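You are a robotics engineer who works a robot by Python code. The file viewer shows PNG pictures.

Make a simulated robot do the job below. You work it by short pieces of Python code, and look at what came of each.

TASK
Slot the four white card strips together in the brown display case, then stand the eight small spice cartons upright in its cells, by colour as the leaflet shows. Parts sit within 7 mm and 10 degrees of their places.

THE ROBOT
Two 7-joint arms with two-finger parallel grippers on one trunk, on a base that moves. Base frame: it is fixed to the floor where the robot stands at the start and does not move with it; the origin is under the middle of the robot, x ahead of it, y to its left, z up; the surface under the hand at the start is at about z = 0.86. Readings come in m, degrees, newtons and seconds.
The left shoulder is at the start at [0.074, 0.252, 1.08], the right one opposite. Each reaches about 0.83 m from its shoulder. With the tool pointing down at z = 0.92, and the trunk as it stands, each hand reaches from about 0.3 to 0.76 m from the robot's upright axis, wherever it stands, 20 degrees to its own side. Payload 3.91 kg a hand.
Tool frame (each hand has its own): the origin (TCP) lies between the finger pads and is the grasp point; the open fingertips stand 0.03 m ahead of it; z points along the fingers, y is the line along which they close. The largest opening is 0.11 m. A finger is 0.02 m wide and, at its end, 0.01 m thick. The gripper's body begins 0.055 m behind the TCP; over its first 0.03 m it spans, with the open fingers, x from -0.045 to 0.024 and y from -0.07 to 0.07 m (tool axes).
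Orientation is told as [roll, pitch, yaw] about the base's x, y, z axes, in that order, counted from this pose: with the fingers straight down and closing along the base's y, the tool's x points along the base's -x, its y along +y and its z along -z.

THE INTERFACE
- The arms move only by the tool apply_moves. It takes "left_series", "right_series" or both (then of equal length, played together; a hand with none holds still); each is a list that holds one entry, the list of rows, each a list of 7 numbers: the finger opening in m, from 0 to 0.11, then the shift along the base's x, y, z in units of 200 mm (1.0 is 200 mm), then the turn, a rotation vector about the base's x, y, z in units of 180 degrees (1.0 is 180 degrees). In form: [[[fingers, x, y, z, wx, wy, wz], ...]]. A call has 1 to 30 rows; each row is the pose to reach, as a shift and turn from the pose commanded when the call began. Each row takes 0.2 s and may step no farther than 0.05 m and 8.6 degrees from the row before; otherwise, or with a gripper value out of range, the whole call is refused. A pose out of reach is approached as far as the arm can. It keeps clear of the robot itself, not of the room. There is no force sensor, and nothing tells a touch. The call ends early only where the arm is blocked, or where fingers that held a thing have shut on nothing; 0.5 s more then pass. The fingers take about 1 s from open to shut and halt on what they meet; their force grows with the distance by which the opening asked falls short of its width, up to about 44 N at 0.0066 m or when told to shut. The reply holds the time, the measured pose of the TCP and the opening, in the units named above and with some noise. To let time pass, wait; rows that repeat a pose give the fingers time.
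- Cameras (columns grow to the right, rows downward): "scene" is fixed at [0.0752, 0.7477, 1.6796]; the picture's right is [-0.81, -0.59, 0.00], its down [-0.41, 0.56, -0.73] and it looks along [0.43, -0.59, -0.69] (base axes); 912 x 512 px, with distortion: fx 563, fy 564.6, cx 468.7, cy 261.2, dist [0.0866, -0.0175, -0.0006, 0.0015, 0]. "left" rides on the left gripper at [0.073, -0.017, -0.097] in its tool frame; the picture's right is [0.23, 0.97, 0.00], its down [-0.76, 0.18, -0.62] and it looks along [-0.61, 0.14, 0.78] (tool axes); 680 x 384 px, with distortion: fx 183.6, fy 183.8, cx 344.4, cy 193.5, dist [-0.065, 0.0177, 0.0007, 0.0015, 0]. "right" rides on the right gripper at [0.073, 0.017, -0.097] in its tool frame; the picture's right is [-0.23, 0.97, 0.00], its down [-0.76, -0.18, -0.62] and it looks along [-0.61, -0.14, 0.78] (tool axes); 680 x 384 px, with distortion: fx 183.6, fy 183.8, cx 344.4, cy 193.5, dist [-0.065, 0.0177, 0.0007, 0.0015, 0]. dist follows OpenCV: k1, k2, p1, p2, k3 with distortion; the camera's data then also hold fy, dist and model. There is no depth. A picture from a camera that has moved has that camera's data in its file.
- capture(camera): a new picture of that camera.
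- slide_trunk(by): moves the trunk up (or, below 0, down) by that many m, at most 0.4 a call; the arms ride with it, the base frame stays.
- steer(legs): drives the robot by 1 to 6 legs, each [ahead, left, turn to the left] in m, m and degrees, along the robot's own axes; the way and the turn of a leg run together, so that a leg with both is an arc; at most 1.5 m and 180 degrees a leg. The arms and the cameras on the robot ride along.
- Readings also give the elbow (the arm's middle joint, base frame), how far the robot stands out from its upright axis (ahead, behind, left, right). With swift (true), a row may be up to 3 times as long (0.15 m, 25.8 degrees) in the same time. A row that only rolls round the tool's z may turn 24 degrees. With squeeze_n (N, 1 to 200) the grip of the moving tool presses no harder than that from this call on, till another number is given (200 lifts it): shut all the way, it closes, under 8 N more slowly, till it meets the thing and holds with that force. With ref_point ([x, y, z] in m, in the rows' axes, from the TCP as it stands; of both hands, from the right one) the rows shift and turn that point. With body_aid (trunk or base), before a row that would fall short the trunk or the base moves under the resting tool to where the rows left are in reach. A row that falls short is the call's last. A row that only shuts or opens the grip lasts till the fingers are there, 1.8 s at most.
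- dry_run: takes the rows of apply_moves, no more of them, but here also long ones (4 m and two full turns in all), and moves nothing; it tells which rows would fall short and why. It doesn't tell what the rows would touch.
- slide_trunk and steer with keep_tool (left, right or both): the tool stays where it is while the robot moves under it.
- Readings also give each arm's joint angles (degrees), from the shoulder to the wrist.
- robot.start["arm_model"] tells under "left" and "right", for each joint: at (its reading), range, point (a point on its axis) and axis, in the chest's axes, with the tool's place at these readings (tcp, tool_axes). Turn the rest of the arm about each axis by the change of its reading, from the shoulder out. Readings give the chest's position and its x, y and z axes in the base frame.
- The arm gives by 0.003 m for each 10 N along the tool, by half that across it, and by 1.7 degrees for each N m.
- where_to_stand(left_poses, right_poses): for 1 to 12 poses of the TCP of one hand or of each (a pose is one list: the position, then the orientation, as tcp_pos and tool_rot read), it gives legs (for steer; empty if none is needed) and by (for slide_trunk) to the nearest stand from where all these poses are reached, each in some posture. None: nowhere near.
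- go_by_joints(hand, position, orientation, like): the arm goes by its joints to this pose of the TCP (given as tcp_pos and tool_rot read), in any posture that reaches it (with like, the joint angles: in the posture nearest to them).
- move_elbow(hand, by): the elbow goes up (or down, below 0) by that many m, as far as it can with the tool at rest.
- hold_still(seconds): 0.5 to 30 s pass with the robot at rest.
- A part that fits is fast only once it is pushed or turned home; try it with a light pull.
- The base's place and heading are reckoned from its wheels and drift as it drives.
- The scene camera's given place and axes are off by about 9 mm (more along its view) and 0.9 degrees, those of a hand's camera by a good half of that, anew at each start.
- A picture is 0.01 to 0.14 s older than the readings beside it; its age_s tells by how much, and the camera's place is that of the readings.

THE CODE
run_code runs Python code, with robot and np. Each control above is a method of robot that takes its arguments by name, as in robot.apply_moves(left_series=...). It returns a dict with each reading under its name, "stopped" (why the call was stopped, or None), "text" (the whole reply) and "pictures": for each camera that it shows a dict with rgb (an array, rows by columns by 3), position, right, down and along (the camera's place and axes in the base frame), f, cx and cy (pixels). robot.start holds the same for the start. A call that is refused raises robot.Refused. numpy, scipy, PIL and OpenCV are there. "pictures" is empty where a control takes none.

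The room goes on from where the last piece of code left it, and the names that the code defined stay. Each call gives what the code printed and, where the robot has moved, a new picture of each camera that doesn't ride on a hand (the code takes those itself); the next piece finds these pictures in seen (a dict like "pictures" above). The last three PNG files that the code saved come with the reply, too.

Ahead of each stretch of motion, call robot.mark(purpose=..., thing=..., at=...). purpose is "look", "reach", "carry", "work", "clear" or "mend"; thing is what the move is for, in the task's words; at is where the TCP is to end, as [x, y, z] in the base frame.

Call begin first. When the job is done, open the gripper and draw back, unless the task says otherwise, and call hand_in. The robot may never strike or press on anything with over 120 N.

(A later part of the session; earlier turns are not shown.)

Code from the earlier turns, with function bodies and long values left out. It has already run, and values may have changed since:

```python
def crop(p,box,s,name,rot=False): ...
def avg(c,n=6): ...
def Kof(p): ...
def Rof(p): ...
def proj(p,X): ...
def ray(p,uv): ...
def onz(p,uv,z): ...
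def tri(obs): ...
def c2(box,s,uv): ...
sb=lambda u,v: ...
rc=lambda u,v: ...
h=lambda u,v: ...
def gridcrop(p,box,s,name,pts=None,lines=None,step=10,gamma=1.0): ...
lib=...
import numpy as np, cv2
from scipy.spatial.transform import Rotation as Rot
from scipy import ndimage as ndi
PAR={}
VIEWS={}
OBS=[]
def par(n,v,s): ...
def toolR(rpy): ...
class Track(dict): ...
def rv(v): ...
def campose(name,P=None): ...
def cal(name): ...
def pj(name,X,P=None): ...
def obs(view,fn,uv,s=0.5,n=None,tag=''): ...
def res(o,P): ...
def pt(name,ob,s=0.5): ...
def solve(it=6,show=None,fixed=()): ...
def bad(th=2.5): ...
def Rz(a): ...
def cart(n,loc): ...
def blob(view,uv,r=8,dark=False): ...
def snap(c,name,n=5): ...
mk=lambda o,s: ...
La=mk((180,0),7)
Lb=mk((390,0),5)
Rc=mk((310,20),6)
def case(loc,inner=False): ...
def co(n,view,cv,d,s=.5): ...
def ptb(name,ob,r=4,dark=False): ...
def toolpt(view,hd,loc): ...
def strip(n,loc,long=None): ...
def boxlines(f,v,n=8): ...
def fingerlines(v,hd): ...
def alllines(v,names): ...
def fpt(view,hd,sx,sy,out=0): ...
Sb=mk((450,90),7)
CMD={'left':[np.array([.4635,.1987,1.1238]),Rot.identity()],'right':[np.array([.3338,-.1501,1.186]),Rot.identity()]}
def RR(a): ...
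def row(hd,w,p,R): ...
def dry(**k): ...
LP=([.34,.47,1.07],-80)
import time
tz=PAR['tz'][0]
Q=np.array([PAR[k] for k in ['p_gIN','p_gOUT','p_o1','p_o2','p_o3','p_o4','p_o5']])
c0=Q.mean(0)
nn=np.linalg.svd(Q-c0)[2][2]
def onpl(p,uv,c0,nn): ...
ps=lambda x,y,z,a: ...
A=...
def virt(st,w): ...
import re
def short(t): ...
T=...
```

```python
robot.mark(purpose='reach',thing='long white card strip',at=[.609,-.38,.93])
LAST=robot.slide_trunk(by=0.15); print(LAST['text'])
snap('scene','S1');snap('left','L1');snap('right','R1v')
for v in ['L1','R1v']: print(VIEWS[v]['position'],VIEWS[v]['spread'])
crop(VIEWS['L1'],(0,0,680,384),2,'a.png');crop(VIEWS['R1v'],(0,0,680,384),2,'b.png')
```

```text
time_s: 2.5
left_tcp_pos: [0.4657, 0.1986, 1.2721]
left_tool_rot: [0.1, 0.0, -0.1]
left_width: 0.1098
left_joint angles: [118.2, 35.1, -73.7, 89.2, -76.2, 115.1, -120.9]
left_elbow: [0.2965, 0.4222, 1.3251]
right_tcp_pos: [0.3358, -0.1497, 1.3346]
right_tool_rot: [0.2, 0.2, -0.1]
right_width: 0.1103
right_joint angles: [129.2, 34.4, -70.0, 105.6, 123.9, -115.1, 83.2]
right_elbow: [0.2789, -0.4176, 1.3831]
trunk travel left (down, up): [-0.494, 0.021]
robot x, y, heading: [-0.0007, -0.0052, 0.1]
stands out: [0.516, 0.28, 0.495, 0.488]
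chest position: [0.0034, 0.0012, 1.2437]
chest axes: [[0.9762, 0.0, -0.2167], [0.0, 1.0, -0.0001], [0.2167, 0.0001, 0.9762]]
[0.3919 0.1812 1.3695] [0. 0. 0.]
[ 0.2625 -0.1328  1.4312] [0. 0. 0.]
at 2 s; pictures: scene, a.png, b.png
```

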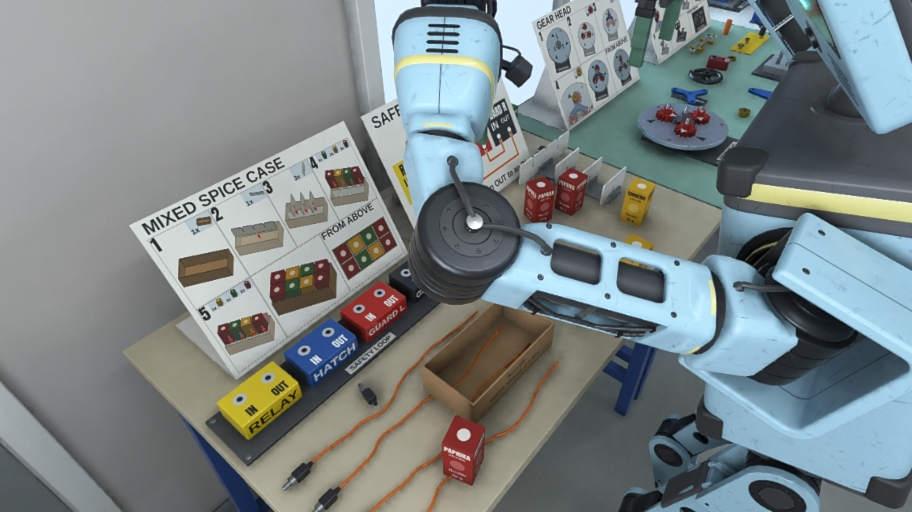

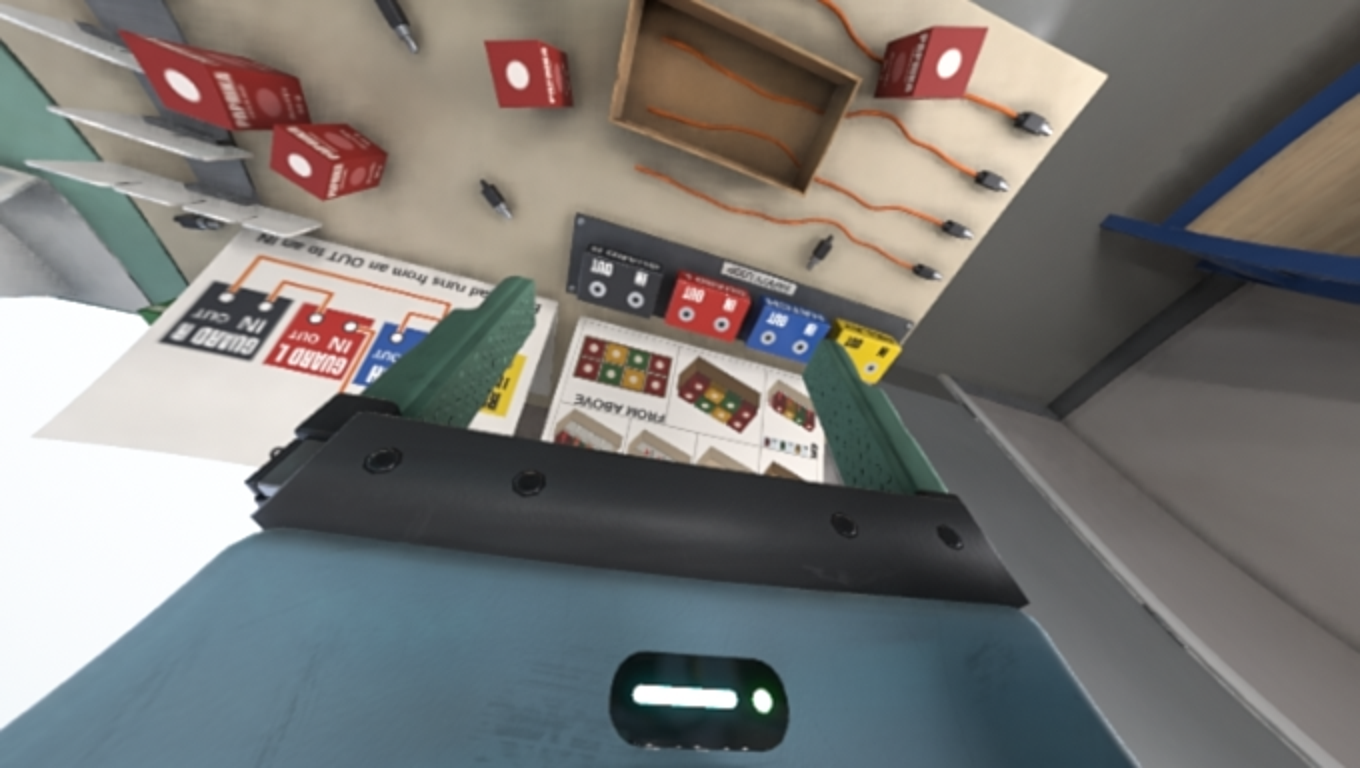

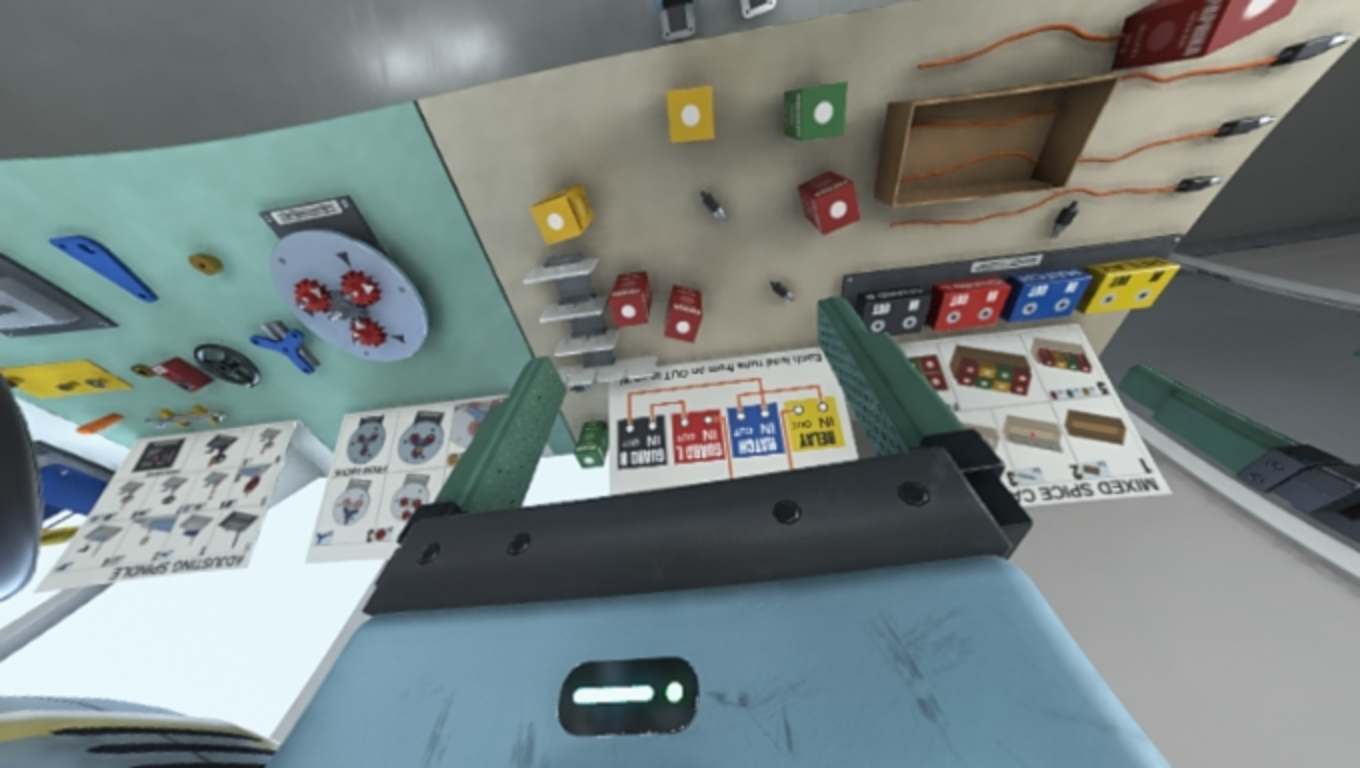

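```python
lib2=r'''
GM={'left':np.array([(0,372),(110,272),(118,235),(165,194),(200,196),(480,243),(518,300),(575,384),(0,384)]),
    'right':np.array([(128,384),(178,303),(203,250),(232,250),(455,218),(490,212),(520,258),(510,278),(592,384)])}
def masked(view,uv):
    p=VIEWS[view]; H,W=p['rgb'].shape[:2]
    m=(uv[:,0]<4)|(uv[:,0]>W-5)|(uv[:,1]<4)|(uv[:,1]>H-5)
    polys=list(p.get('masks',[]))+([GM[p['cam']]] if p['cam']!='scene' else [])
    for g in polys:
        g=np.array(g,np.float32); m|=np.array([cv2.pointPolygonTest(g,(float(a),float(b)),True)>-4 for a,b in uv])
    return m
def objf(n):
    if n.startswith('case'): return case
    if n.startswith('h_'): return lambda l:HELD[n](l)
    if n[0]=='s': return lambda l:strip(n,l)
    return lambda l:cart(n,l)
def asbox(f):
    X=f(np.array([[0,0,.5],[1,0,.5],[0,1,.5],[0,0,1.]])); A=(X[1:]-X[0]).T; hh=np.linalg.norm(A,axis=0); return X[0],A/hh,hh
def boxes(view):
    B=[]; p=VIEWS[view]
    for n in p['objs']:
        c,R,hh=asbox(lambda l:objf(n)(l)(PAR))
        if n.startswith('case'):
            t=PAR['casedim'][3]/2
            for s in (-1,1):
                B.append((n,c+R[:,0]*s*(hh[0]-t),R,np.array([t,hh[1],hh[2]]))); B.append((n,c+R[:,1]*s*(hh[1]-t),R,np.array([hh[0],t,hh[2]])))
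        else: B.append((n,c,R,hh))
    for hd in ['left','right']:
        R=p[hd+'_R'];q=p[hd+'_p'];w=p[hd+'_w']
        for s in (-1,1):
            B.append(('f',q+R@[0,s*(w/2+.005),0],R,np.array([.011,.006,.031]))); B.append(('f',q+R@[0,s*(w/2+.011),-.025],R,np.array([.012,.012,.035])))
        if hd!=p['cam']:
            B.append(('f',q+R@[-.01,0,-.15],R,np.array([.045,.075,.1]))); B.append(('f',q+R@[.07,0,-.11],R,np.array([.03,.04,.03])))
    return B
def hidden(view,X,own=None,B=None,m=.003):
    c,Rc_=campose(view); X=np.atleast_2d(X); out=np.zeros(len(X),bool)
    d=c-X; L=np.linalg.norm(d,axis=1); d=d/L[:,None]
    out|=(-d@Rc_[:,2])<0.4
    for n,bc,R,hh in (B or boxes(view)):
        hh=hh-2e-4 if n==own else hh+m
        o=(X-bc)@R; dd=d@R; dd=np.where(abs(dd)<1e-9,1e-9,dd)
        t1=(-hh-o)/dd;t2=(hh-o)/dd; tn=np.minimum(t1,t2).max(1);tf=np.maximum(t1,t2).min(1)
        out|=(tf>np.maximum(tn,0))&(tn<L)
    return out|masked(view,pj(view,X))
def prof(view,uv,n,t,r,lin=False):
    a=VIEWS[view]['flt']; s=np.arange(-r,r+.01,.25)
    Q=uv[None,None]+s[:,None,None]*n+np.array([-1.5,-.75,0,.75,1.5])[None,:,None]*t
    v=cv2.remap(a,Q[...,0].astype(np.float32),Q[...,1].astype(np.float32),cv2.INTER_CUBIC).mean(1)
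    return s,v
def edge(view,n,a,b,r=2.5,s=.5,mode='step',minc=8,B=None,F=None,m=.003,maxn=8,trim=.1):
    F=F or objf(n); a=np.array(a,float);b=np.array(b,float)
    e=pj(view,F(np.array([a,b]))(PAR)); N=int(min(maxn,np.linalg.norm(e[1]-e[0])/5))
    if N<2: return 0
    loc=a+(b-a)*np.linspace(trim+.3/N,1-trim-.3/N,N)[:,None]; X=F(loc)(PAR); ok=~hidden(view,X,n,B,m)
    uv=pj(view,X); T=pj(view,F(loc+(b-a)*1e-3)(PAR))-uv; T/=np.linalg.norm(T,axis=1)[:,None]; Nn=np.c_[-T[:,1],T[:,0]]
    o=[]
    for i in np.nonzero(ok)[0]:
        ss,v=prof(view,uv[i],Nn[i],T[i],r+2)
        if mode=='step': g=np.linalg.norm(ndi.gaussian_filter1d(v,2,axis=0,order=1),axis=1)*4
        else: g=-ndi.gaussian_filter1d(v.mean(1)-v.mean(),3.5,order=2)*16*(1 if mode=='ridge' else -1)*2
        g2=np.where(abs(ss)<=r,g,0); j=int(np.argmax(g2))
        if g[j]<minc or g[j]<g[j-1] or g[j]<g[j+1]: continue
        dj=.5*(g[j-1]-g[j+1])/(g[j-1]-2*g[j]+g[j+1]); o.append((i,uv[i]+Nn[i]*(ss[j]+.25*dj)))
    if len(o)<2: return 0
    ix=[i for i,_ in o]; obs(view,F(loc[ix]),np.array([q for _,q in o]),s*np.sqrt(max(1,len(ix)/3)),Nn[ix],tag='e_'+n); return len(ix)
def boxedges(view,n,r=2.5,s=.5,B=None,bottom=True,F=None,top_all=False,m=.003):
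    F=F or objf(n); c,R,hh=asbox(lambda l:F(l)(PAR)); q=(campose(view)[0]-c)@R; k=0
    for ax in range(3):
        i,j=[x for x in range(3) if x!=ax]
        for si in (-1,1):
            for sj in (-1,1):
                vi=si*q[i]>hh[i]; vj=sj*q[j]>hh[j]
                if vi==vj and not(top_all and vi and j==2 and sj==1): continue
                if not bottom and j==2 and sj==-1: continue
                # skip if the visible face is a sliver
                f_,sf=(i,si) if vi else (j,sj); o_=j if vi else i
                if (sf*q[f_]-hh[f_])*2*hh[o_]/(q@q)*VIEWS[view]['f']<3: continue
                a=np.zeros(3);a[i]=si;a[j]=sj;b=a.copy();a[ax]=-1;b[ax]=1
                a[2]=(a[2]+1)/2;b[2]=(b[2]+1)/2
                k+=edge(view,n,a,b,r,s,B=B,F=F,m=m)
    return k
def dot(view,n,B=None,F=None):
    F=F or objf(n)
    th=np.linspace(0,2*np.pi,24,endpoint=False); X=F(np.c_[.42*np.cos(th),.42*np.sin(th),th*0+1.004])(PAR)
    if hidden(view,X,n,B,.001).any(): return 0
    q=pj(view,X); M=cv2.moments(q.astype(np.float32)); cen=np.array([M['m10'],M['m01']])/M['m00']; c0=pj(view,F((0,0,1.004))(PAR))[0]
    o=blob(view,cen,int(np.abs(q-cen).max()+4))
    if np.allclose(o,cen): return 0
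    obs(view,F((0,0,1.004)),o-cen+c0,.25,tag='d_'+n); return 1
def measure(view,names,r=2.5,pts=True):
    OBS[:]=[o for o in OBS if not(o['view']==view and (o['tag'][2:] in names and o['tag'][:2] in('e_','d_') or pts and o['tag'][:2]=='a_'))]
    B=boxes(view); out={}
    for n in names:
        k=0
        if n.startswith('case'):
            d=PAR['casedim']; x=1-d[3]/d[0]; y=1-d[3]/d[1]
            for s in (-1,1):
                k+=edge(view,n,(s*x,-y,1),(s*x,y,1),r,.5,'ridge',4,B,trim=.03); k+=edge(view,n,(-x,s*y,1),(x,s*y,1),r,.5,'ridge',4,B,trim=.03)
        elif n[0]=='s':
            k+=edge(view,n,(0,-1,1),(0,1,1),r,.5,'ridge',4,B,trim=.03)
        else: k=boxedges(view,n,r,B=B)+100*dot(view,n,B)
        out[n]=k
    if pts:
        k=0
        for n,(dark,rad) in FEAT.items():
            X=PAR['p_'+n]
            if hidden(view,X,None,B,.008)[0]: continue
            c,R=campose(view); uv=pj(view,X)[0]; rr=int(max(3,round(rad*VIEWS[view]['f']/((X-c)@R[:,2]))))
            a=cv2.GaussianBlur(VIEWS[view]['flt'].min(2),(0,0),.7); u,v=int(round(uv[0])),int(round(uv[1])); w=a[v-1:v+2,u-1:u+2]*(-1 if dark else 1); j=np.unravel_index(np.argmax(w),w.shape); u0=np.array([u+j[1]-1,v+j[0]-1.])
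            o=blob(view,u0,rr,dark)
            if not np.allclose(o,u0) and np.linalg.norm(o-uv)<r: obs(view,lambda P,k='p_'+n:P[k],o,.3,tag='a_'+n); k+=1
        out['pts']=k
    print(view,out)
def showobs(view,box,s,name,names=(),gamma=1.):
    L=[]
    for n in names: L+=boxlines(lambda l:objf(n)(l)(PAR),view)
    return gridcrop(VIEWS[view],box,s,name,pts=[q for o in OBS if o['view']==view for q in o['uv']],lines=L,gamma=gamma)
'''
exec(lib2)
exec(lib[lib.index('def blob'):].replace("print('blob leak',view,uv); ",""))
FEAT={k:(True,.008) for k in ['redIN','redOUT','blkIN','bluOUT']}
FEAT.update({k[2:]:(False,.012) for k in PAR if k.startswith('p_fa') or k.startswith('p_iso')}); FEAT.update(gIN=(False,.012),gOUT=(False,.012))
CART=['Y1','Y2','R1','R2','R3','R4','G1','G2']; OBJS=CART+['case','sA','sB','sC','sL']
for v in VIEWS: VIEWS[v]['objs']=list(OBJS)
_snap=snap
def snap(c,name,n=5):
    p=_snap(c,name,n); p['objs']=list(OBJS); return p
VIEWS['R0']['masks']=[[(422,0),(425,30),(600,235),(680,300),(680,0)]]
OBS[:]=[o for o in OBS if not o['tag'].endswith('dot')]
for it in range(2):
    measure('L0',['R2','R3','R4','case'],pts=False);measure('R0',['Y1','Y2','R1','R2','R3','G1','sA'],pts=False);measure('S0',['Y1','R1','R2','R3','G1','R4'],pts=False)
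    measure('S1',['case'],pts=False);measure('L1',['R1','R2','R3','R4','case']);measure('R1v',CART+['case','sA','sB','sC'])
    solve(4,['cam_left','cam_right','v_L0','v_L1','v_R0','v_R1v','tz','cdim','case','casedim','G2','fing'] if it else [])
bad(2)
showobs('R1v',(240,0,680,260),4,'a.png');showobs('L1',(0,0,520,240),3,'b.png');showobs('S1',(400,280,580,500),6,'c.png')
```

```text
L0 {'R2': 141, 'R3': 120, 'R4': 14, 'case': 24}
R0 {'Y1': 120, 'Y2': 125, 'R1': 120, 'R2': 115, 'R3': 124, 'G1': 14, 'sA': 8}
S0 {'Y1': 124, 'R1': 116, 'R2': 119, 'R3': 124, 'G1': 127, 'R4': 135}
S1 {'case': 28}
L1 {'R1': 126, 'R2': 130, 'R3': 119, 'R4': 121, 'case': 27, 'pts': 18}
R1v {'Y1': 111, 'Y2': 118, 'R1': 111, 'R2': 109, 'R3': 114, 'R4': 19, 'G1': 112, 'G2': 107, 'case': 32, 'sA': 6, 'sB': 6, 'sC': 4, 'pts': 4}
cost/n 0.28 1126
L0 {'R2': 143, 'R3': 120, 'R4': 13, 'case': 24}
R0 {'Y1': 120, 'Y2': 125, 'R1': 120, 'R2': 115, 'R3': 125, 'G1': 14, 'sA': 8}
S0 {'Y1': 124, 'R1': 118, 'R2': 119, 'R3': 124, 'G1': 127, 'R4': 134}
S1 {'case': 27}
L1 {'R1': 126, 'R2': 130, 'R3': 119, 'R4': 121, 'case': 27, 'pts': 18}
R1v {'Y1': 111, 'Y2': 118, 'R1': 112, 'R2': 109, 'R3': 115, 'R4': 19, 'G1': 111, 'G2': 110, 'case': 32, 'sA': 6, 'sB': 6, 'sC': 4, 'pts': 4}
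cost/n 0.29 1132
cam_left [ 0.0042  0.0014  0.0036  0.0065 -0.0058  0.005 ] +- [0.0007 0.0012 0.0018 0.0021 0.0018 0.0018]
cam_right [ 0.0028 -0.0053 -0.0059 -0.006   0.0053 -0.001 ] +- [0.0007 0.0012 0.0019 0.0022 0.002  0.0019]
v_L0 [-0.0002 -0.0001  0.0002  0.     -0.0012  0.    ] +- [0.0003 0.0003 0.0003 0.0008 0.0008 0.0008]
v_L1 [ 0.0003  0.0001 -0.0002  0.0001  0.0011  0.0001] +- [0.0003 0.0003 0.0003 0.0008 0.0008 0.0008]
v_R0 [ 0.0002 -0.0001  0.0002 -0.      0.0005  0.0011] +- [0.0004 0.0004 0.0004 0.0008 0.0008 0.0008]
v_R1v [-0.0002  0.     -0.0002 -0.0001 -0.0004 -0.0011] +- [0.0004 0.0004 0.0004 0.0008 0.0008 0.0008]
tz [0.8593] +- [0.0021]
cdim [0.0473 0.0892] +- [0.0001 0.0003]
case [ 0.3771  0.2259 -6.1   ] +- [0.0008 0.0006 0.1632]
casedim [0.1127 0.2232 0.0635 0.003 ] +- [0.0004 0.0006 0.0004 0.001 ]
G2 [ 0.7747 -0.454  -5.7131] +- [0.0023 0.002  2.8116]
fing [0.0099 0.0294 0.0006] +- [0.0004 0.0017 0.0005]
R0 Y1(-1, 1) [-1.2  1.1]
S0 case(1, -1, 1) [-0.5 -1.3]
R0 e_G1 [-0.1 -0.1  2.1]
S0 e_R1 [0.  0.1 2.4 0.3 2.5 2.6]
S0 e_R2 [-0.3 -2.2 -2.2]
S0 e_G1 [ 0.1 -1.4 -2.   0.2]
S1 e_case [ 0.2 -1.7  0.4  2.5]
L1 e_R1 [-0.2 -1.9]
L1 e_R3 [0.1 0.2 2.2]
at 2 s; pictures: a.png, b.png, c.png
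```

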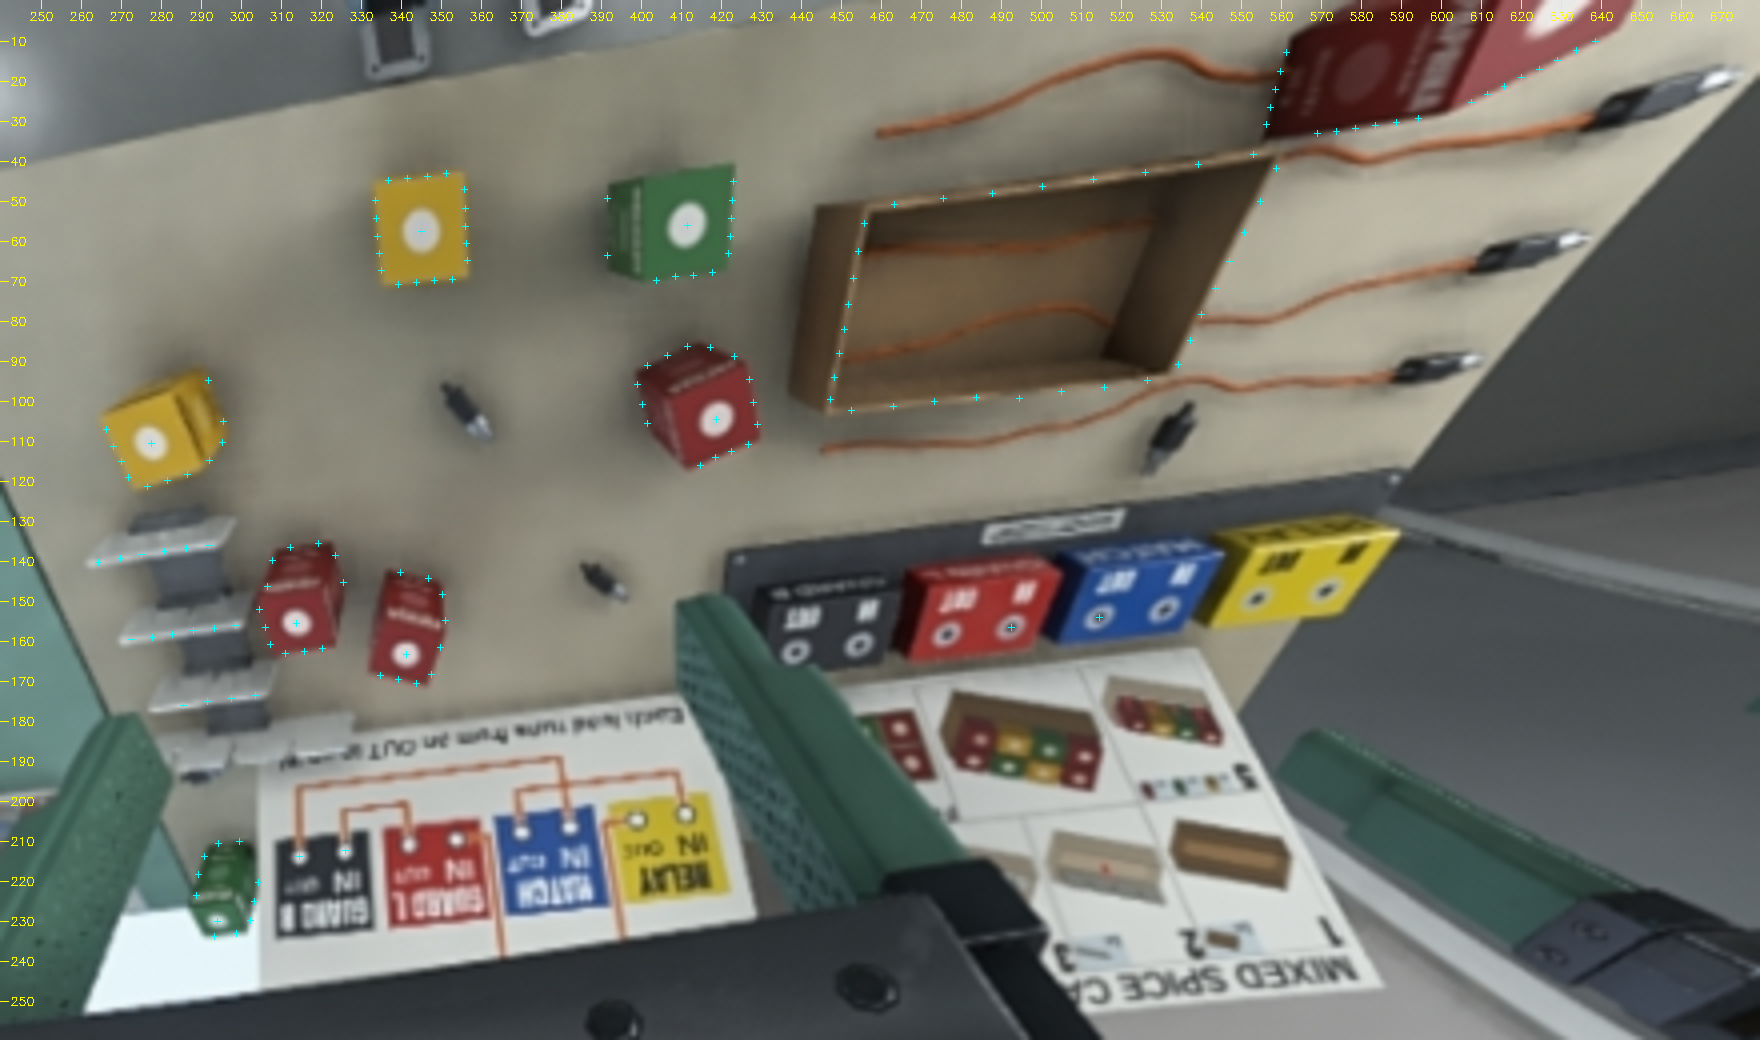

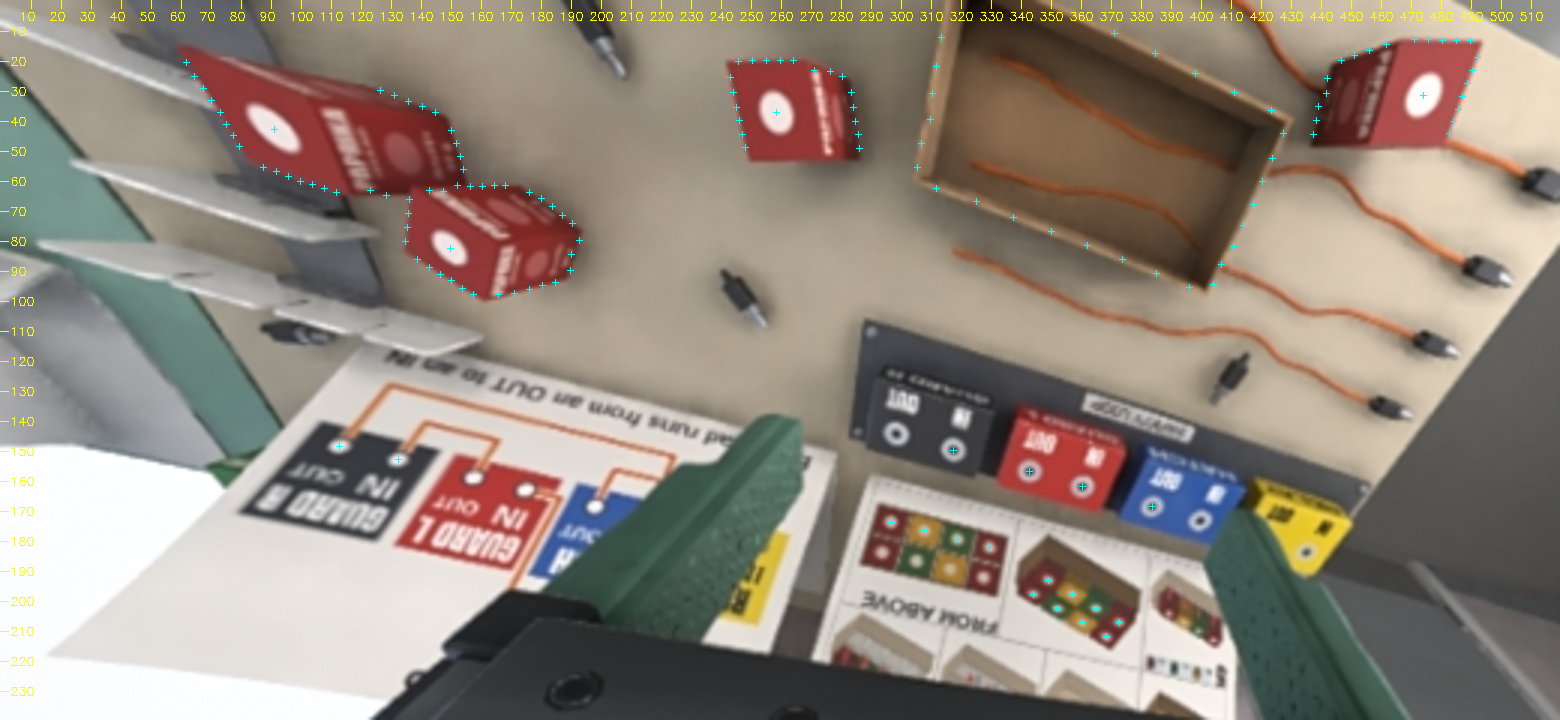

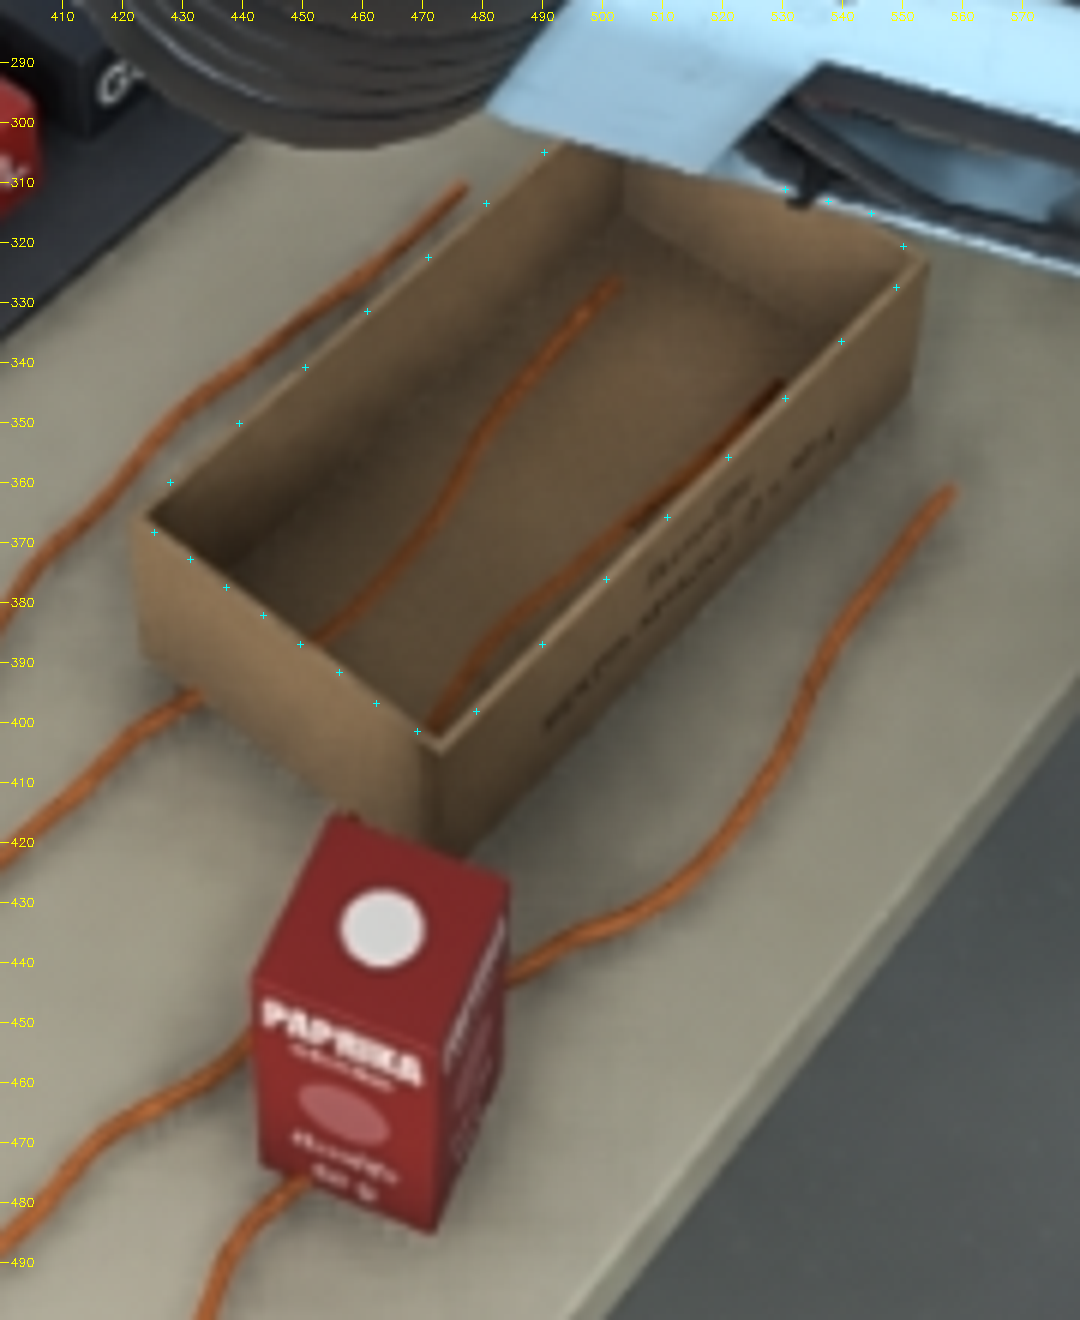

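```python
def sync(hd,level=True):
    r=LAST[hd+'_tool_rot']; CMD[hd]=[np.array(LAST[hd+'_tcp_pos']),RR(r)]
sync('left');sync('right')
VIEWS['S1']['masks']=[[(478,270),(478,300),(580,328),(580,270)]]; measure('S1',['case'],pts=False)
print('knee',tri([(cal('S1'),np.array([650,445])),(cal('R1v'),h(758,12))]))
def dryr(st,w,lp=([.45,.4,1.2],0)):
    t=dry(right=virt(st,w),left=[lp]*len(w))
    ls=[l for l in t.split('\n') if l.startswith('right')]
    return short(ls[0]) if ls else 'ok'
print(dry(left=[([.45,.4,1.2],0)]))
for st in [(0,0,0),(0,0,15),(0,0,25),(0,0,35),(0.03,0,30),(0.05,0.1,15),(0.05,0.05,20),(0.03,0.1,20),(0.03,0.15,15),(0,0.15,15),(0,.1,20),(0,.05,20),(0.05,0.15,5),(0.03,0.1,10),(-.05,.1,25),(-.05,0,30)]:
    print(st,{k:dryr(st,w) for k,w in T.items()})
```

```text
S1 {'case': 22}
knee (array([0.1279, 0.0147, 0.5603]), [array([-14.5,  -5.2]), array([ -2.4, -11.5])])
every row is in reach
(0, 0, 0) {'L': 'r5 the arm would meet the robot 0.05/0.0', 'A': 'r5 the arm would meet the robot 0.109/14.0', 'Y1': 'r5 the arm would meet the robot 0.079/0.0', 'Y2': 'ok', 'Y2b': 'ok'}
(0, 0, 15) {'L': 'ok', 'A': 'r5 the arm would meet the robot 0.006/1.0', 'Y1': 'ok', 'Y2': 'r1 joint 4 at its end (1 is at  0.068/17.0', 'Y2b': 'r1 joint 4 at its end (1 is at  0.068/6.0'}
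(0, 0, 25) {'L': 'ok', 'A': 'ok', 'Y1': 'r1 joint 4 at its end (1 is at  0.157/25.0', 'Y2': 'r1 joint 4 at its end (1 is at  0.111/21.0', 'Y2b': 'r1 joint 4 at its end (1 is at  0.111/11.0'}
(0, 0, 35) {'L': 'ok', 'A': 'r1 joint 4 at its end (1 is at  0.222/21.0', 'Y1': 'r1 joint 4 at its end (1 is at  0.238/29.0', 'Y2': 'r1 joint 4 at its end (1 is at  0.15/22.0', 'Y2b': 'r1 joint 4 at its end (1 is at  0.15/19.0'}
(0.03, 0, 30) {'L': 'ok', 'A': 'r1 joint 4 at its end (1 is at  0.199/23.0', 'Y1': 'r1 joint 4 at its end (1 is at  0.223/30.0', 'Y2': 'r1 joint 4 at its end (1 is at  0.146/24.0', 'Y2b': 'r1 joint 4 at its end (1 is at  0.146/17.0'}
(0.05, 0.1, 15) {'L': 'ok', 'A': 'ok', 'Y1': 'ok', 'Y2': 'r1 joint 4 at its end (1 is at  0.151/30.0', 'Y2b': 'r1 joint 4 at its end (1 is at  0.15/9.0'}
(0.05, 0.05, 20) {'L': 'ok', 'A': 'ok', 'Y1': 'r1 joint 4 at its end (1 is at  0.189/31.0', 'Y2': 'r1 joint 4 at its end (1 is at  0.148/28.0', 'Y2b': 'r1 joint 4 at its end (1 is at  0.148/12.0'}
(0.03, 0.1, 20) {'L': 'ok', 'A': 'ok', 'Y1': 'r1 joint 4 at its end (1 is at  0.164/24.0', 'Y2': 'r1 joint 4 at its end (1 is at  0.16/29.0', 'Y2b': 'r1 joint 4 at its end (1 is at  0.159/13.0'}
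(0.03, 0.15, 15) {'L': 'ok', 'A': 'ok', 'Y1': 'ok', 'Y2': 'r1 joint 4 at its end (1 is at  0.159/30.0', 'Y2b': 'r1 joint 4 at its end (1 is at  0.158/9.0'}
(0, 0.15, 15) {'L': 'ok', 'A': 'ok', 'Y1': 'ok', 'Y2': 'r1 joint 4 at its end (1 is at  0.135/27.0', 'Y2b': 'r1 joint 4 at its end (1 is at  0.136/8.0'}
(0, 0.1, 20) {'L': 'ok', 'A': 'ok', 'Y1': 'ok', 'Y2': 'r1 joint 4 at its end (1 is at  0.14/26.0', 'Y2b': 'r1 joint 4 at its end (1 is at  0.141/11.0'}
(0, 0.05, 20) {'L': 'ok', 'A': 'ok', 'Y1': 'ok', 'Y2': 'r1 joint 4 at its end (1 is at  0.116/23.0', 'Y2b': 'r1 joint 4 at its end (1 is at  0.116/10.0'}
(0.05, 0.15, 5) {'L': 'ok', 'A': 'ok', 'Y1': 'ok', 'Y2': 'r1 joint 4 at its end (1 is at  0.121/28.0', 'Y2b': 'r1 joint 4 at its end (1 is at  0.122/4.0'}
(0.03, 0.1, 10) {'L': 'ok', 'A': 'ok', 'Y1': 'ok', 'Y2': 'r1 joint 4 at its end (1 is at  0.114/26.0', 'Y2b': 'r1 joint 4 at its end (1 is at  0.114/6.0'}
(-0.05, 0.1, 25) {'L': 'ok', 'A': 'ok', 'Y1': 'ok', 'Y2': 'r1 joint 4 at its end (1 is at  0.131/22.0', 'Y2b': 'r1 joint 4 at its end (1 is at  0.131/12.0'}
(-0.05, 0, 30) {'L': 'ok', 'A': 'ok', 'Y1': 'r1 joint 4 at its end (1 is at  0.11/16.0', 'Y2': 'r1 joint 4 at its end (1 is at  0.1/17.0', 'Y2b': 'r1 joint 4 at its end (1 is at  0.1/12.0'}
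at 2 s; pictures: scene
```

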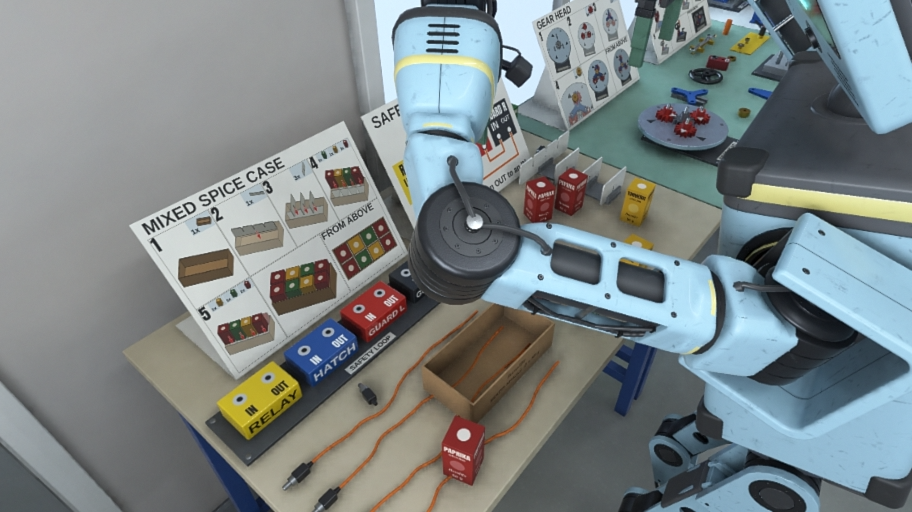

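```python
robot.mark(purpose='reach',thing='long white card strip',at=[.609,-.38,.93])
LAST=robot.steer(legs=[[0.005,0.06,20]]); print(LAST['text'])
sync('left');sync('right')
print(dry(left=[([.32,.52,1.03],-5)]*7,right=[([.55,-.3,1.12],60)]+T['L']))
print(dry(left=[([.32,.52,1.03],-5)]*7,right=[([.5,-.2,1.12],60)]+T['A']))
```

```text
time_s: 4.3
left_tcp_pos: [0.3631, 0.4052, 1.2736]
left_tool_rot: [0.1, -0.1, 19.9]
left_width: 0.1098
left_joint angles: [118.3, 35.1, -73.7, 89.3, -76.2, 115.1, -120.8]
left_elbow: [0.1319, 0.555, 1.3275]
right_tcp_pos: [0.359, 0.0335, 1.3352]
right_tool_rot: [0.1, -0.2, 19.9]
right_width: 0.1103
right_joint angles: [129.3, 34.3, -69.9, 105.6, 123.9, -115.0, 83.2]
right_elbow: [0.3959, -0.2396, 1.3801]
trunk travel left (down, up): [-0.493, 0.022]
robot x, y, heading: [-0.009, 0.0643, 19.8]
stands out: [0.514, 0.28, 0.496, 0.487]
chest position: [-0.0038, 0.0623, 1.2449]
chest axes: [[0.9186, 0.3313, -0.2155], [-0.3394, 0.9407, -0.0006], [0.2025, 0.0737, 0.9765]]
every row is in reach
every row is in reach
at 4 s; pictures: scene
```

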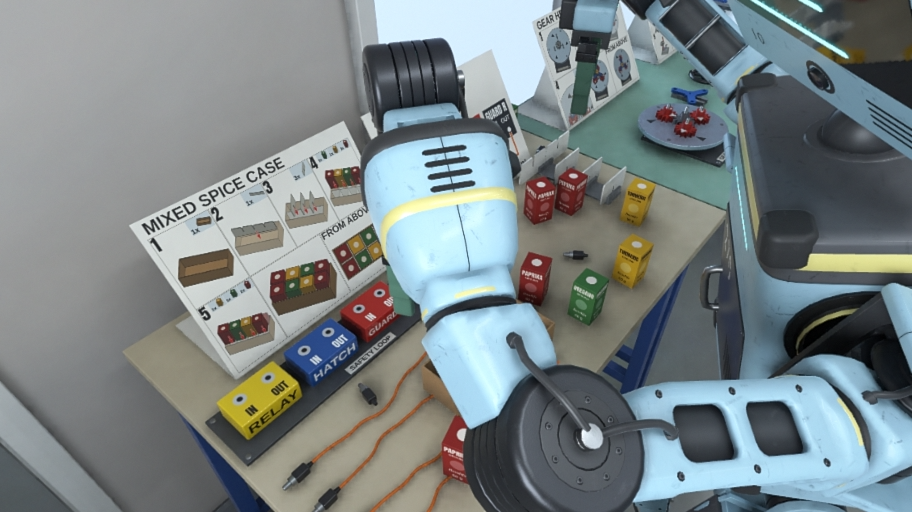

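```python
BASE='b1'; par('b1',[0,0,0],[.02,.02,.03])
def o2w(p,b=None,P=None):
    P=PAR if P is None else P
    b=P[b or BASE]; return np.array(p)@rv([0,0,b[2]]).T+[b[0],b[1],0]
def w2o(p):
    b=PAR[BASE]; return (np.array(p,float)-[b[0],b[1],0])@rv([0,0,b[2]])
def y2o(a): return a-np.degrees(PAR[BASE][2])
snap('left','L2');snap('right','R2v');snap('scene','S2')
measure('S2',['Y2'],pts=False)
for r in (4,2):
    measure('L2',['case'],r);measure('R2v',['Y1','Y2','R1','R2','R3','R4','G1','case','sA','sB','sC','sL'],r)
    solve(4,['b1','cam_left','cam_right','v_L2','v_R2v'])
showobs('R2v',(0,0,680,260),3,'a.png');showobs('L2',(0,0,680,260),3,'b.png')
print(VIEWS['R2v']['position'],VIEWS['R2v']['right_R'].T@(VIEWS['R2v']['position']-VIEWS['R2v']['right_p']))
for v in VIEWS:
    p=VIEWS[v]
    if p['cam']!='scene':
        hd=p['cam'];print(v,p[hd+'_R'].T@(p['position']-p[hd+'_p']),Rot.from_matrix(p[hd+'_R'].T@p['R']).as_euler('ZYX',degrees=True))
```

```text
S2 {'Y2': 126}
L2 {'case': 24, 'pts': 0}
R2v {'Y1': 117, 'Y2': 120, 'R1': 112, 'R2': 111, 'R3': 111, 'R4': 116, 'G1': 118, 'case': 32, 'sA': 8, 'sB': 7, 'sC': 6, 'sL': 8, 'pts': 12}
cost/n 0.27 1383
b1 [-0.0008 -0.0011  0.0044] +- [0.0007 0.0009 0.0013]
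cam_left [ 0.004   0.0015  0.0037  0.007  -0.0055  0.0047] +- [0.0007 0.0012 0.0018 0.002  0.0017 0.0018]
cam_right [ 0.0027 -0.0055 -0.0057 -0.007   0.0064 -0.0013] +- [0.0007 0.0012 0.0019 0.0019 0.0018 0.0018]
v_L2 [-0.0002  0.     -0.0001  0.0002 -0.0006 -0.0004] +- [0.0004 0.0004 0.0004 0.0009 0.0009 0.0009]
v_R2v [ 0.0002 -0.0002  0.0002 -0.0001  0.0003 -0.0001] +- [0.0004 0.0004 0.0003 0.0008 0.0008 0.0009]
L2 {'case': 24, 'pts': 0}
R2v {'Y1': 117, 'Y2': 119, 'R1': 118, 'R2': 111, 'R3': 109, 'R4': 116, 'G1': 118, 'case': 32, 'sA': 8, 'sB': 7, 'sC': 6, 'sL': 8, 'pts': 12}
cost/n 0.27 1386
b1 [-0.0008 -0.0013  0.0046] +- [0.0007 0.0009 0.0013]
cam_left [ 0.004   0.0015  0.0037  0.007  -0.0055  0.0046] +- [0.0007 0.0012 0.0018 0.002  0.0017 0.0018]
cam_right [ 0.0027 -0.0055 -0.0057 -0.0071  0.0064 -0.0013] +- [0.0007 0.0012 0.0019 0.0019 0.0018 0.0018]
v_L2 [-0.0002  0.     -0.0001  0.0002 -0.0005 -0.0004] +- [0.0004 0.0004 0.0004 0.0009 0.0009 0.0009]
v_R2v [ 0.0002 -0.0002  0.0002 -0.      0.0004  0.    ] +- [0.0004 0.0004 0.0003 0.0008 0.0008 0.0009]
[0.2856 0.0243 1.4335] [ 0.0718  0.0165 -0.0985]
L0 [ 0.073  -0.0171 -0.0991] [ 76.6868   0.0808 -38.4341]
R0 [ 0.0739  0.0166 -0.097 ] [103.1035  -0.0933 -38.7137]
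L1 [ 0.0738 -0.0174 -0.0974] [ 76.7616  -0.0674 -38.4682]
R1v [ 0.0737  0.0171 -0.0963] [103.1253  -0.0781 -38.6665]
L2 [ 0.0728 -0.0169 -0.0976] [ 76.925    0.0242 -38.6693]
R2v [ 0.0718  0.0165 -0.0985] [103.2289  -0.0579 -38.4808]
at 4 s; pictures: none, as the robot has not moved
```

View /workdir/runs/start0/a.png

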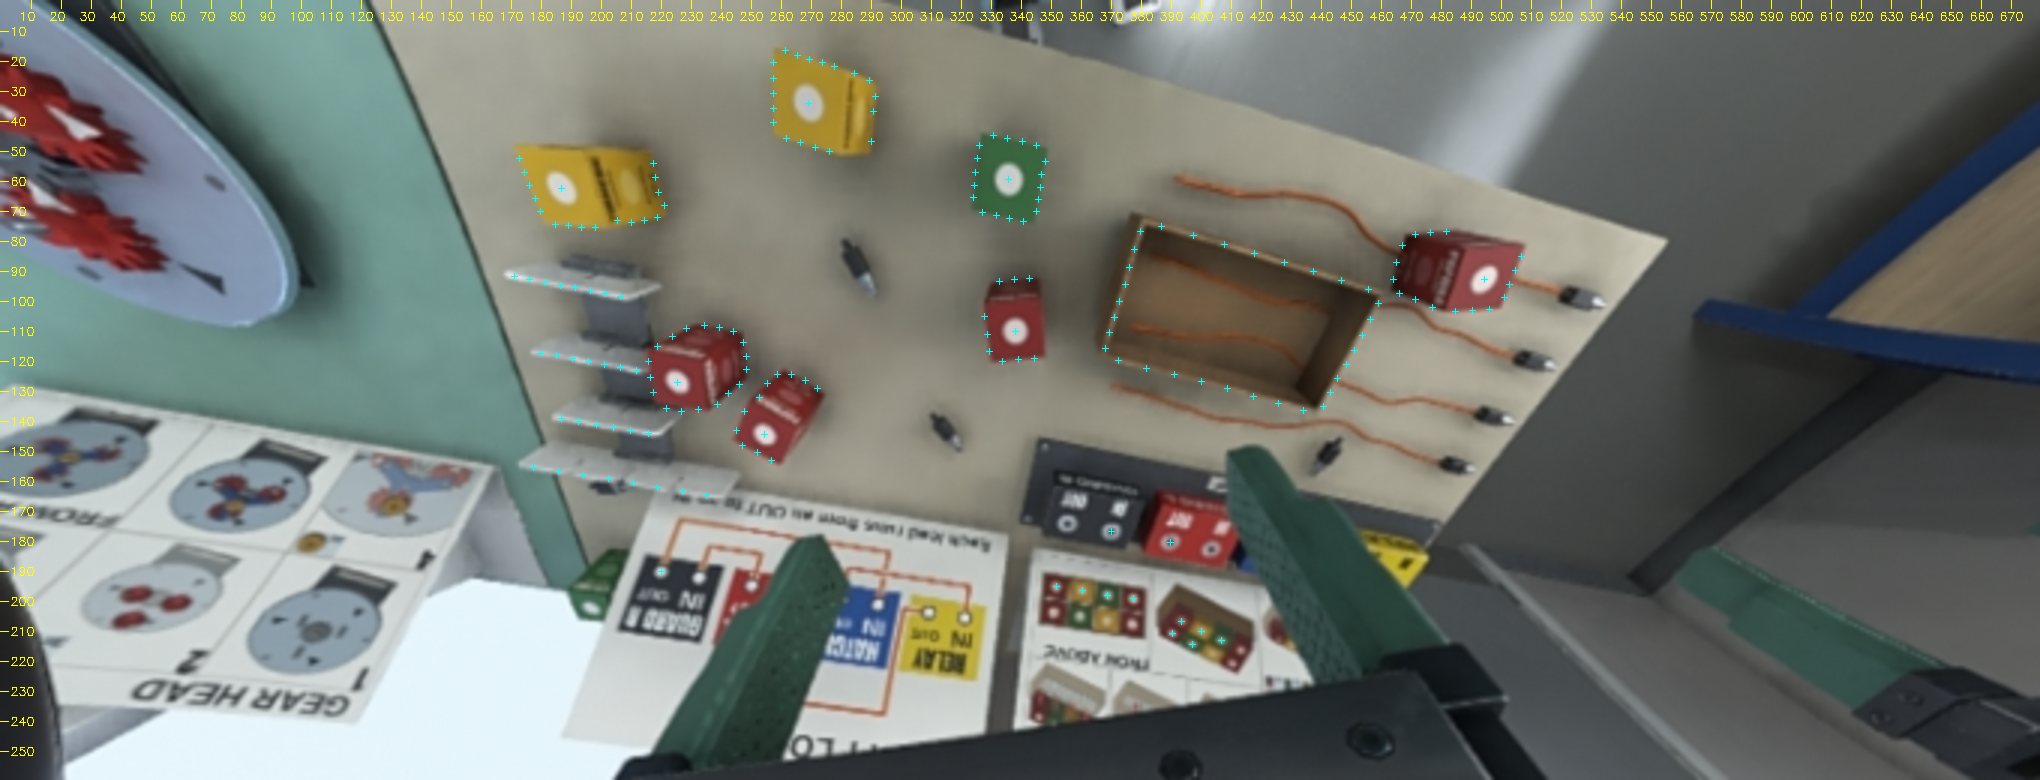

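```python
lib3=r'''
from scipy.spatial.transform import Slerp
WID={'left':.11,'right':.11}
def plan(hd,wps,v=.044,acc=.016,blend=.06,N=None):
    # wps: (pos, rot, width[, vmax]) in odometry frame; rounded corners, smooth speed
    P=[CMD[hd][0]]+[np.array(w[0],float) for w in wps]; R=[CMD[hd][1]]+[RR(w[1]) for w in wps]; W=[WID[hd]]+[w[2] for w in wps]; V=[w[3] if len(w)>3 else v for w in wps]
    n=len(wps); ln=[np.linalg.norm(P[i+1]-P[i])+1e-9 for i in range(n)]
    U=np.linspace(0,n,200*n+1); X=np.array([np.interp(U,range(n+1),[p[k] for p in P]) for k in range(3)]).T
    for i in range(1,n):
        b=blend[i-1] if np.ndim(blend) else blend
        a=min(.5,b/ln[i-1]); c=min(.5,b/ln[i]); m=(U>i-a)&(U<i+c); t=np.where(U[m]<i,(U[m]-i+a)/a/2,.5+(U[m]-i)/c/2)[:,None]
        X[m]=(1-t)**2*(P[i]+(P[i-1]-P[i])*a)+2*t*(1-t)*P[i]+t*t*(P[i]+(P[i+1]-P[i])*c)
    sl=Slerp(range(n+1),Rot.concatenate(R)); Rs=sl(U)
    dp=np.linalg.norm(np.diff(X,axis=0),axis=1); da=np.degrees((Rs[1:]*Rs[:-1].inv()).magnitude())
    ds=np.maximum(dp,da/7.8*.044)+1e-9; vm=np.array([V[min(int(u),n-1)] for u in U]); vm[0]=vm[-1]=.001
    for i in range(len(ds)): vm[i+1]=min(vm[i+1],np.sqrt(vm[i]**2+2*acc*ds[i]))
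    for i in range(len(ds))[::-1]: vm[i]=min(vm[i],np.sqrt(vm[i+1]**2+2*acc*ds[i]))
    Tm=np.r_[0,np.cumsum(2*ds/(vm[1:]+vm[:-1]))]; N=N or max(1,int(np.ceil(Tm[-1])))
    u=np.interp(np.arange(1,N+1)/N*Tm[-1],Tm,U); u[-1]=n
    return [(float(np.interp(a,range(n+1),W)),np.array([np.interp(a,U,X[:,k]) for k in range(3)]),sl(a)) for a in u]
def go(test=False,blend=.06,v=.044,acc=.016,squeeze=None,force=False,**k):
    global LAST
    pl={hd:plan(hd,w,v,acc,blend) for hd,w in k.items()}; N=max(len(p) for p in pl.values())
    pl={hd:plan(hd,w,v,acc,blend,N) for hd,w in k.items()}
    assert N<=30,N
    a={hd+'_series':[[row(hd,*q) for q in p]] for hd,p in pl.items()}
    t=robot.dry_run(**a)['text']
    if test: print(N,t); return t.startswith('every')
    if not t.startswith('every') and not force: raise RuntimeError(t)
    if squeeze: a['squeeze_n']=squeeze
    LAST=robot.apply_moves(**a)
    for hd,p in pl.items():
        WID[hd]=p[-1][0]; CMD[hd]=[p[-1][1],p[-1][2]]; rep(hd,N)
    if LAST['stopped']: print(LAST['text']); raise RuntimeError('stopped: '+str(LAST['stopped']))
def rep(hd,N=1):
    print(hd,N,'rows t',LAST['time_s'],'at',LAST[hd+'_tcp_pos'],LAST[hd+'_tool_rot'],'w',LAST[hd+'_width'],'err mm',np.round(1e3*(np.array(LAST[hd+'_tcp_pos'])-CMD[hd][0]),1),'q',LAST[hd+'_joint angles'])
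def grip(hd,w,squeeze=None):
    global LAST
    a={hd+'_series':[[[w,0,0,0,0,0,0]]]}
    if squeeze: a['squeeze_n']=squeeze
    LAST=robot.apply_moves(**a); WID[hd]=w; rep(hd)
    if LAST['stopped']: print('STOPPED',LAST['stopped'])
def W(p,a,w,*v): return (w2o(p),RR(-np.degrees(PAR[BASE][2]))*RR(a),w)+tuple(v)
def full(view,name,s=2): gridcrop(VIEWS[view],(0,0)+VIEWS[view]['rgb'].shape[1::-1],s,name,step=50)
'''
exec(lib3)
sL=PAR['sL'];print(sL,PAR['sdim'],PAR['tz'])
robot.mark(purpose='reach',thing='long white card strip',at=list(w2o([sL[0],sL[1],.923])))
go(right=[W([.57,-.31,1.10],sL[2]+80,.04),W([sL[0],sL[1],.985],sL[2]+90,.035)],left=[W([.32,.52,1.03],-5,.08)],blend=.1)
print(LAST['text']); print(LAST['pictures'].keys())
snap('left','L3');snap('right','R3v');snap('scene','S3'); full('L3','a.png'); full('R3v','b.png')
```

```text
[ 0.6069 -0.3773 -4.8952] [0.003  0.1018 0.2112 0.0623 0.0076] [0.8593]
right 17 rows t 8.2 at [0.6062, -0.3805, 0.9861] [-0.2, 0.1, 84.9] w 0.0362 err mm [ 0.2 -1.8  1.1] q [101.6, 76.7, -100.8, 72.7, 93.1, -78.9, -69.1]
left 17 rows t 8.2 at [0.3229, 0.5186, 1.0305] [0.0, 0.1, -5.2] w 0.0819 err mm [-0.3 -1.2  0.5] q [104.9, 57.1, -96.6, 102.1, -89.6, 85.4, -160.0]
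time_s: 8.2
left_tcp_pos: [0.3229, 0.5186, 1.0305]
left_tool_rot: [0.0, 0.1, -5.2]
left_width: 0.0819
left_joint angles: [104.9, 57.1, -96.6, 102.1, -89.6, 85.4, -160.0]
left_elbow: [0.0323, 0.6211, 1.2448]
right_tcp_pos: [0.6062, -0.3805, 0.9861]
right_tool_rot: [-0.2, 0.1, 84.9]
right_width: 0.0362
right_joint angles: [101.6, 76.7, -100.8, 72.7, 93.1, -78.9, -69.1]
right_elbow: [0.3056, -0.4321, 1.2295]
left joints allow a turn about the tool's z of: [10.0, -330.0]
right joints allow a turn about the tool's z of: [240.0, -100.0]
trunk travel left (down, up): [-0.493, 0.022]
robot x, y, heading: [-0.009, 0.0644, 19.8]
stands out: [0.518, 0.28, 0.586, 0.706]
chest position: [-0.0039, 0.0603, 1.2448]
chest axes: [[0.9186, 0.3316, -0.2151], [-0.3395, 0.9406, 0.0], [0.2023, 0.073, 0.9766]]
dict_keys([])
at 8 s; pictures: scene, a.png, b.png
```

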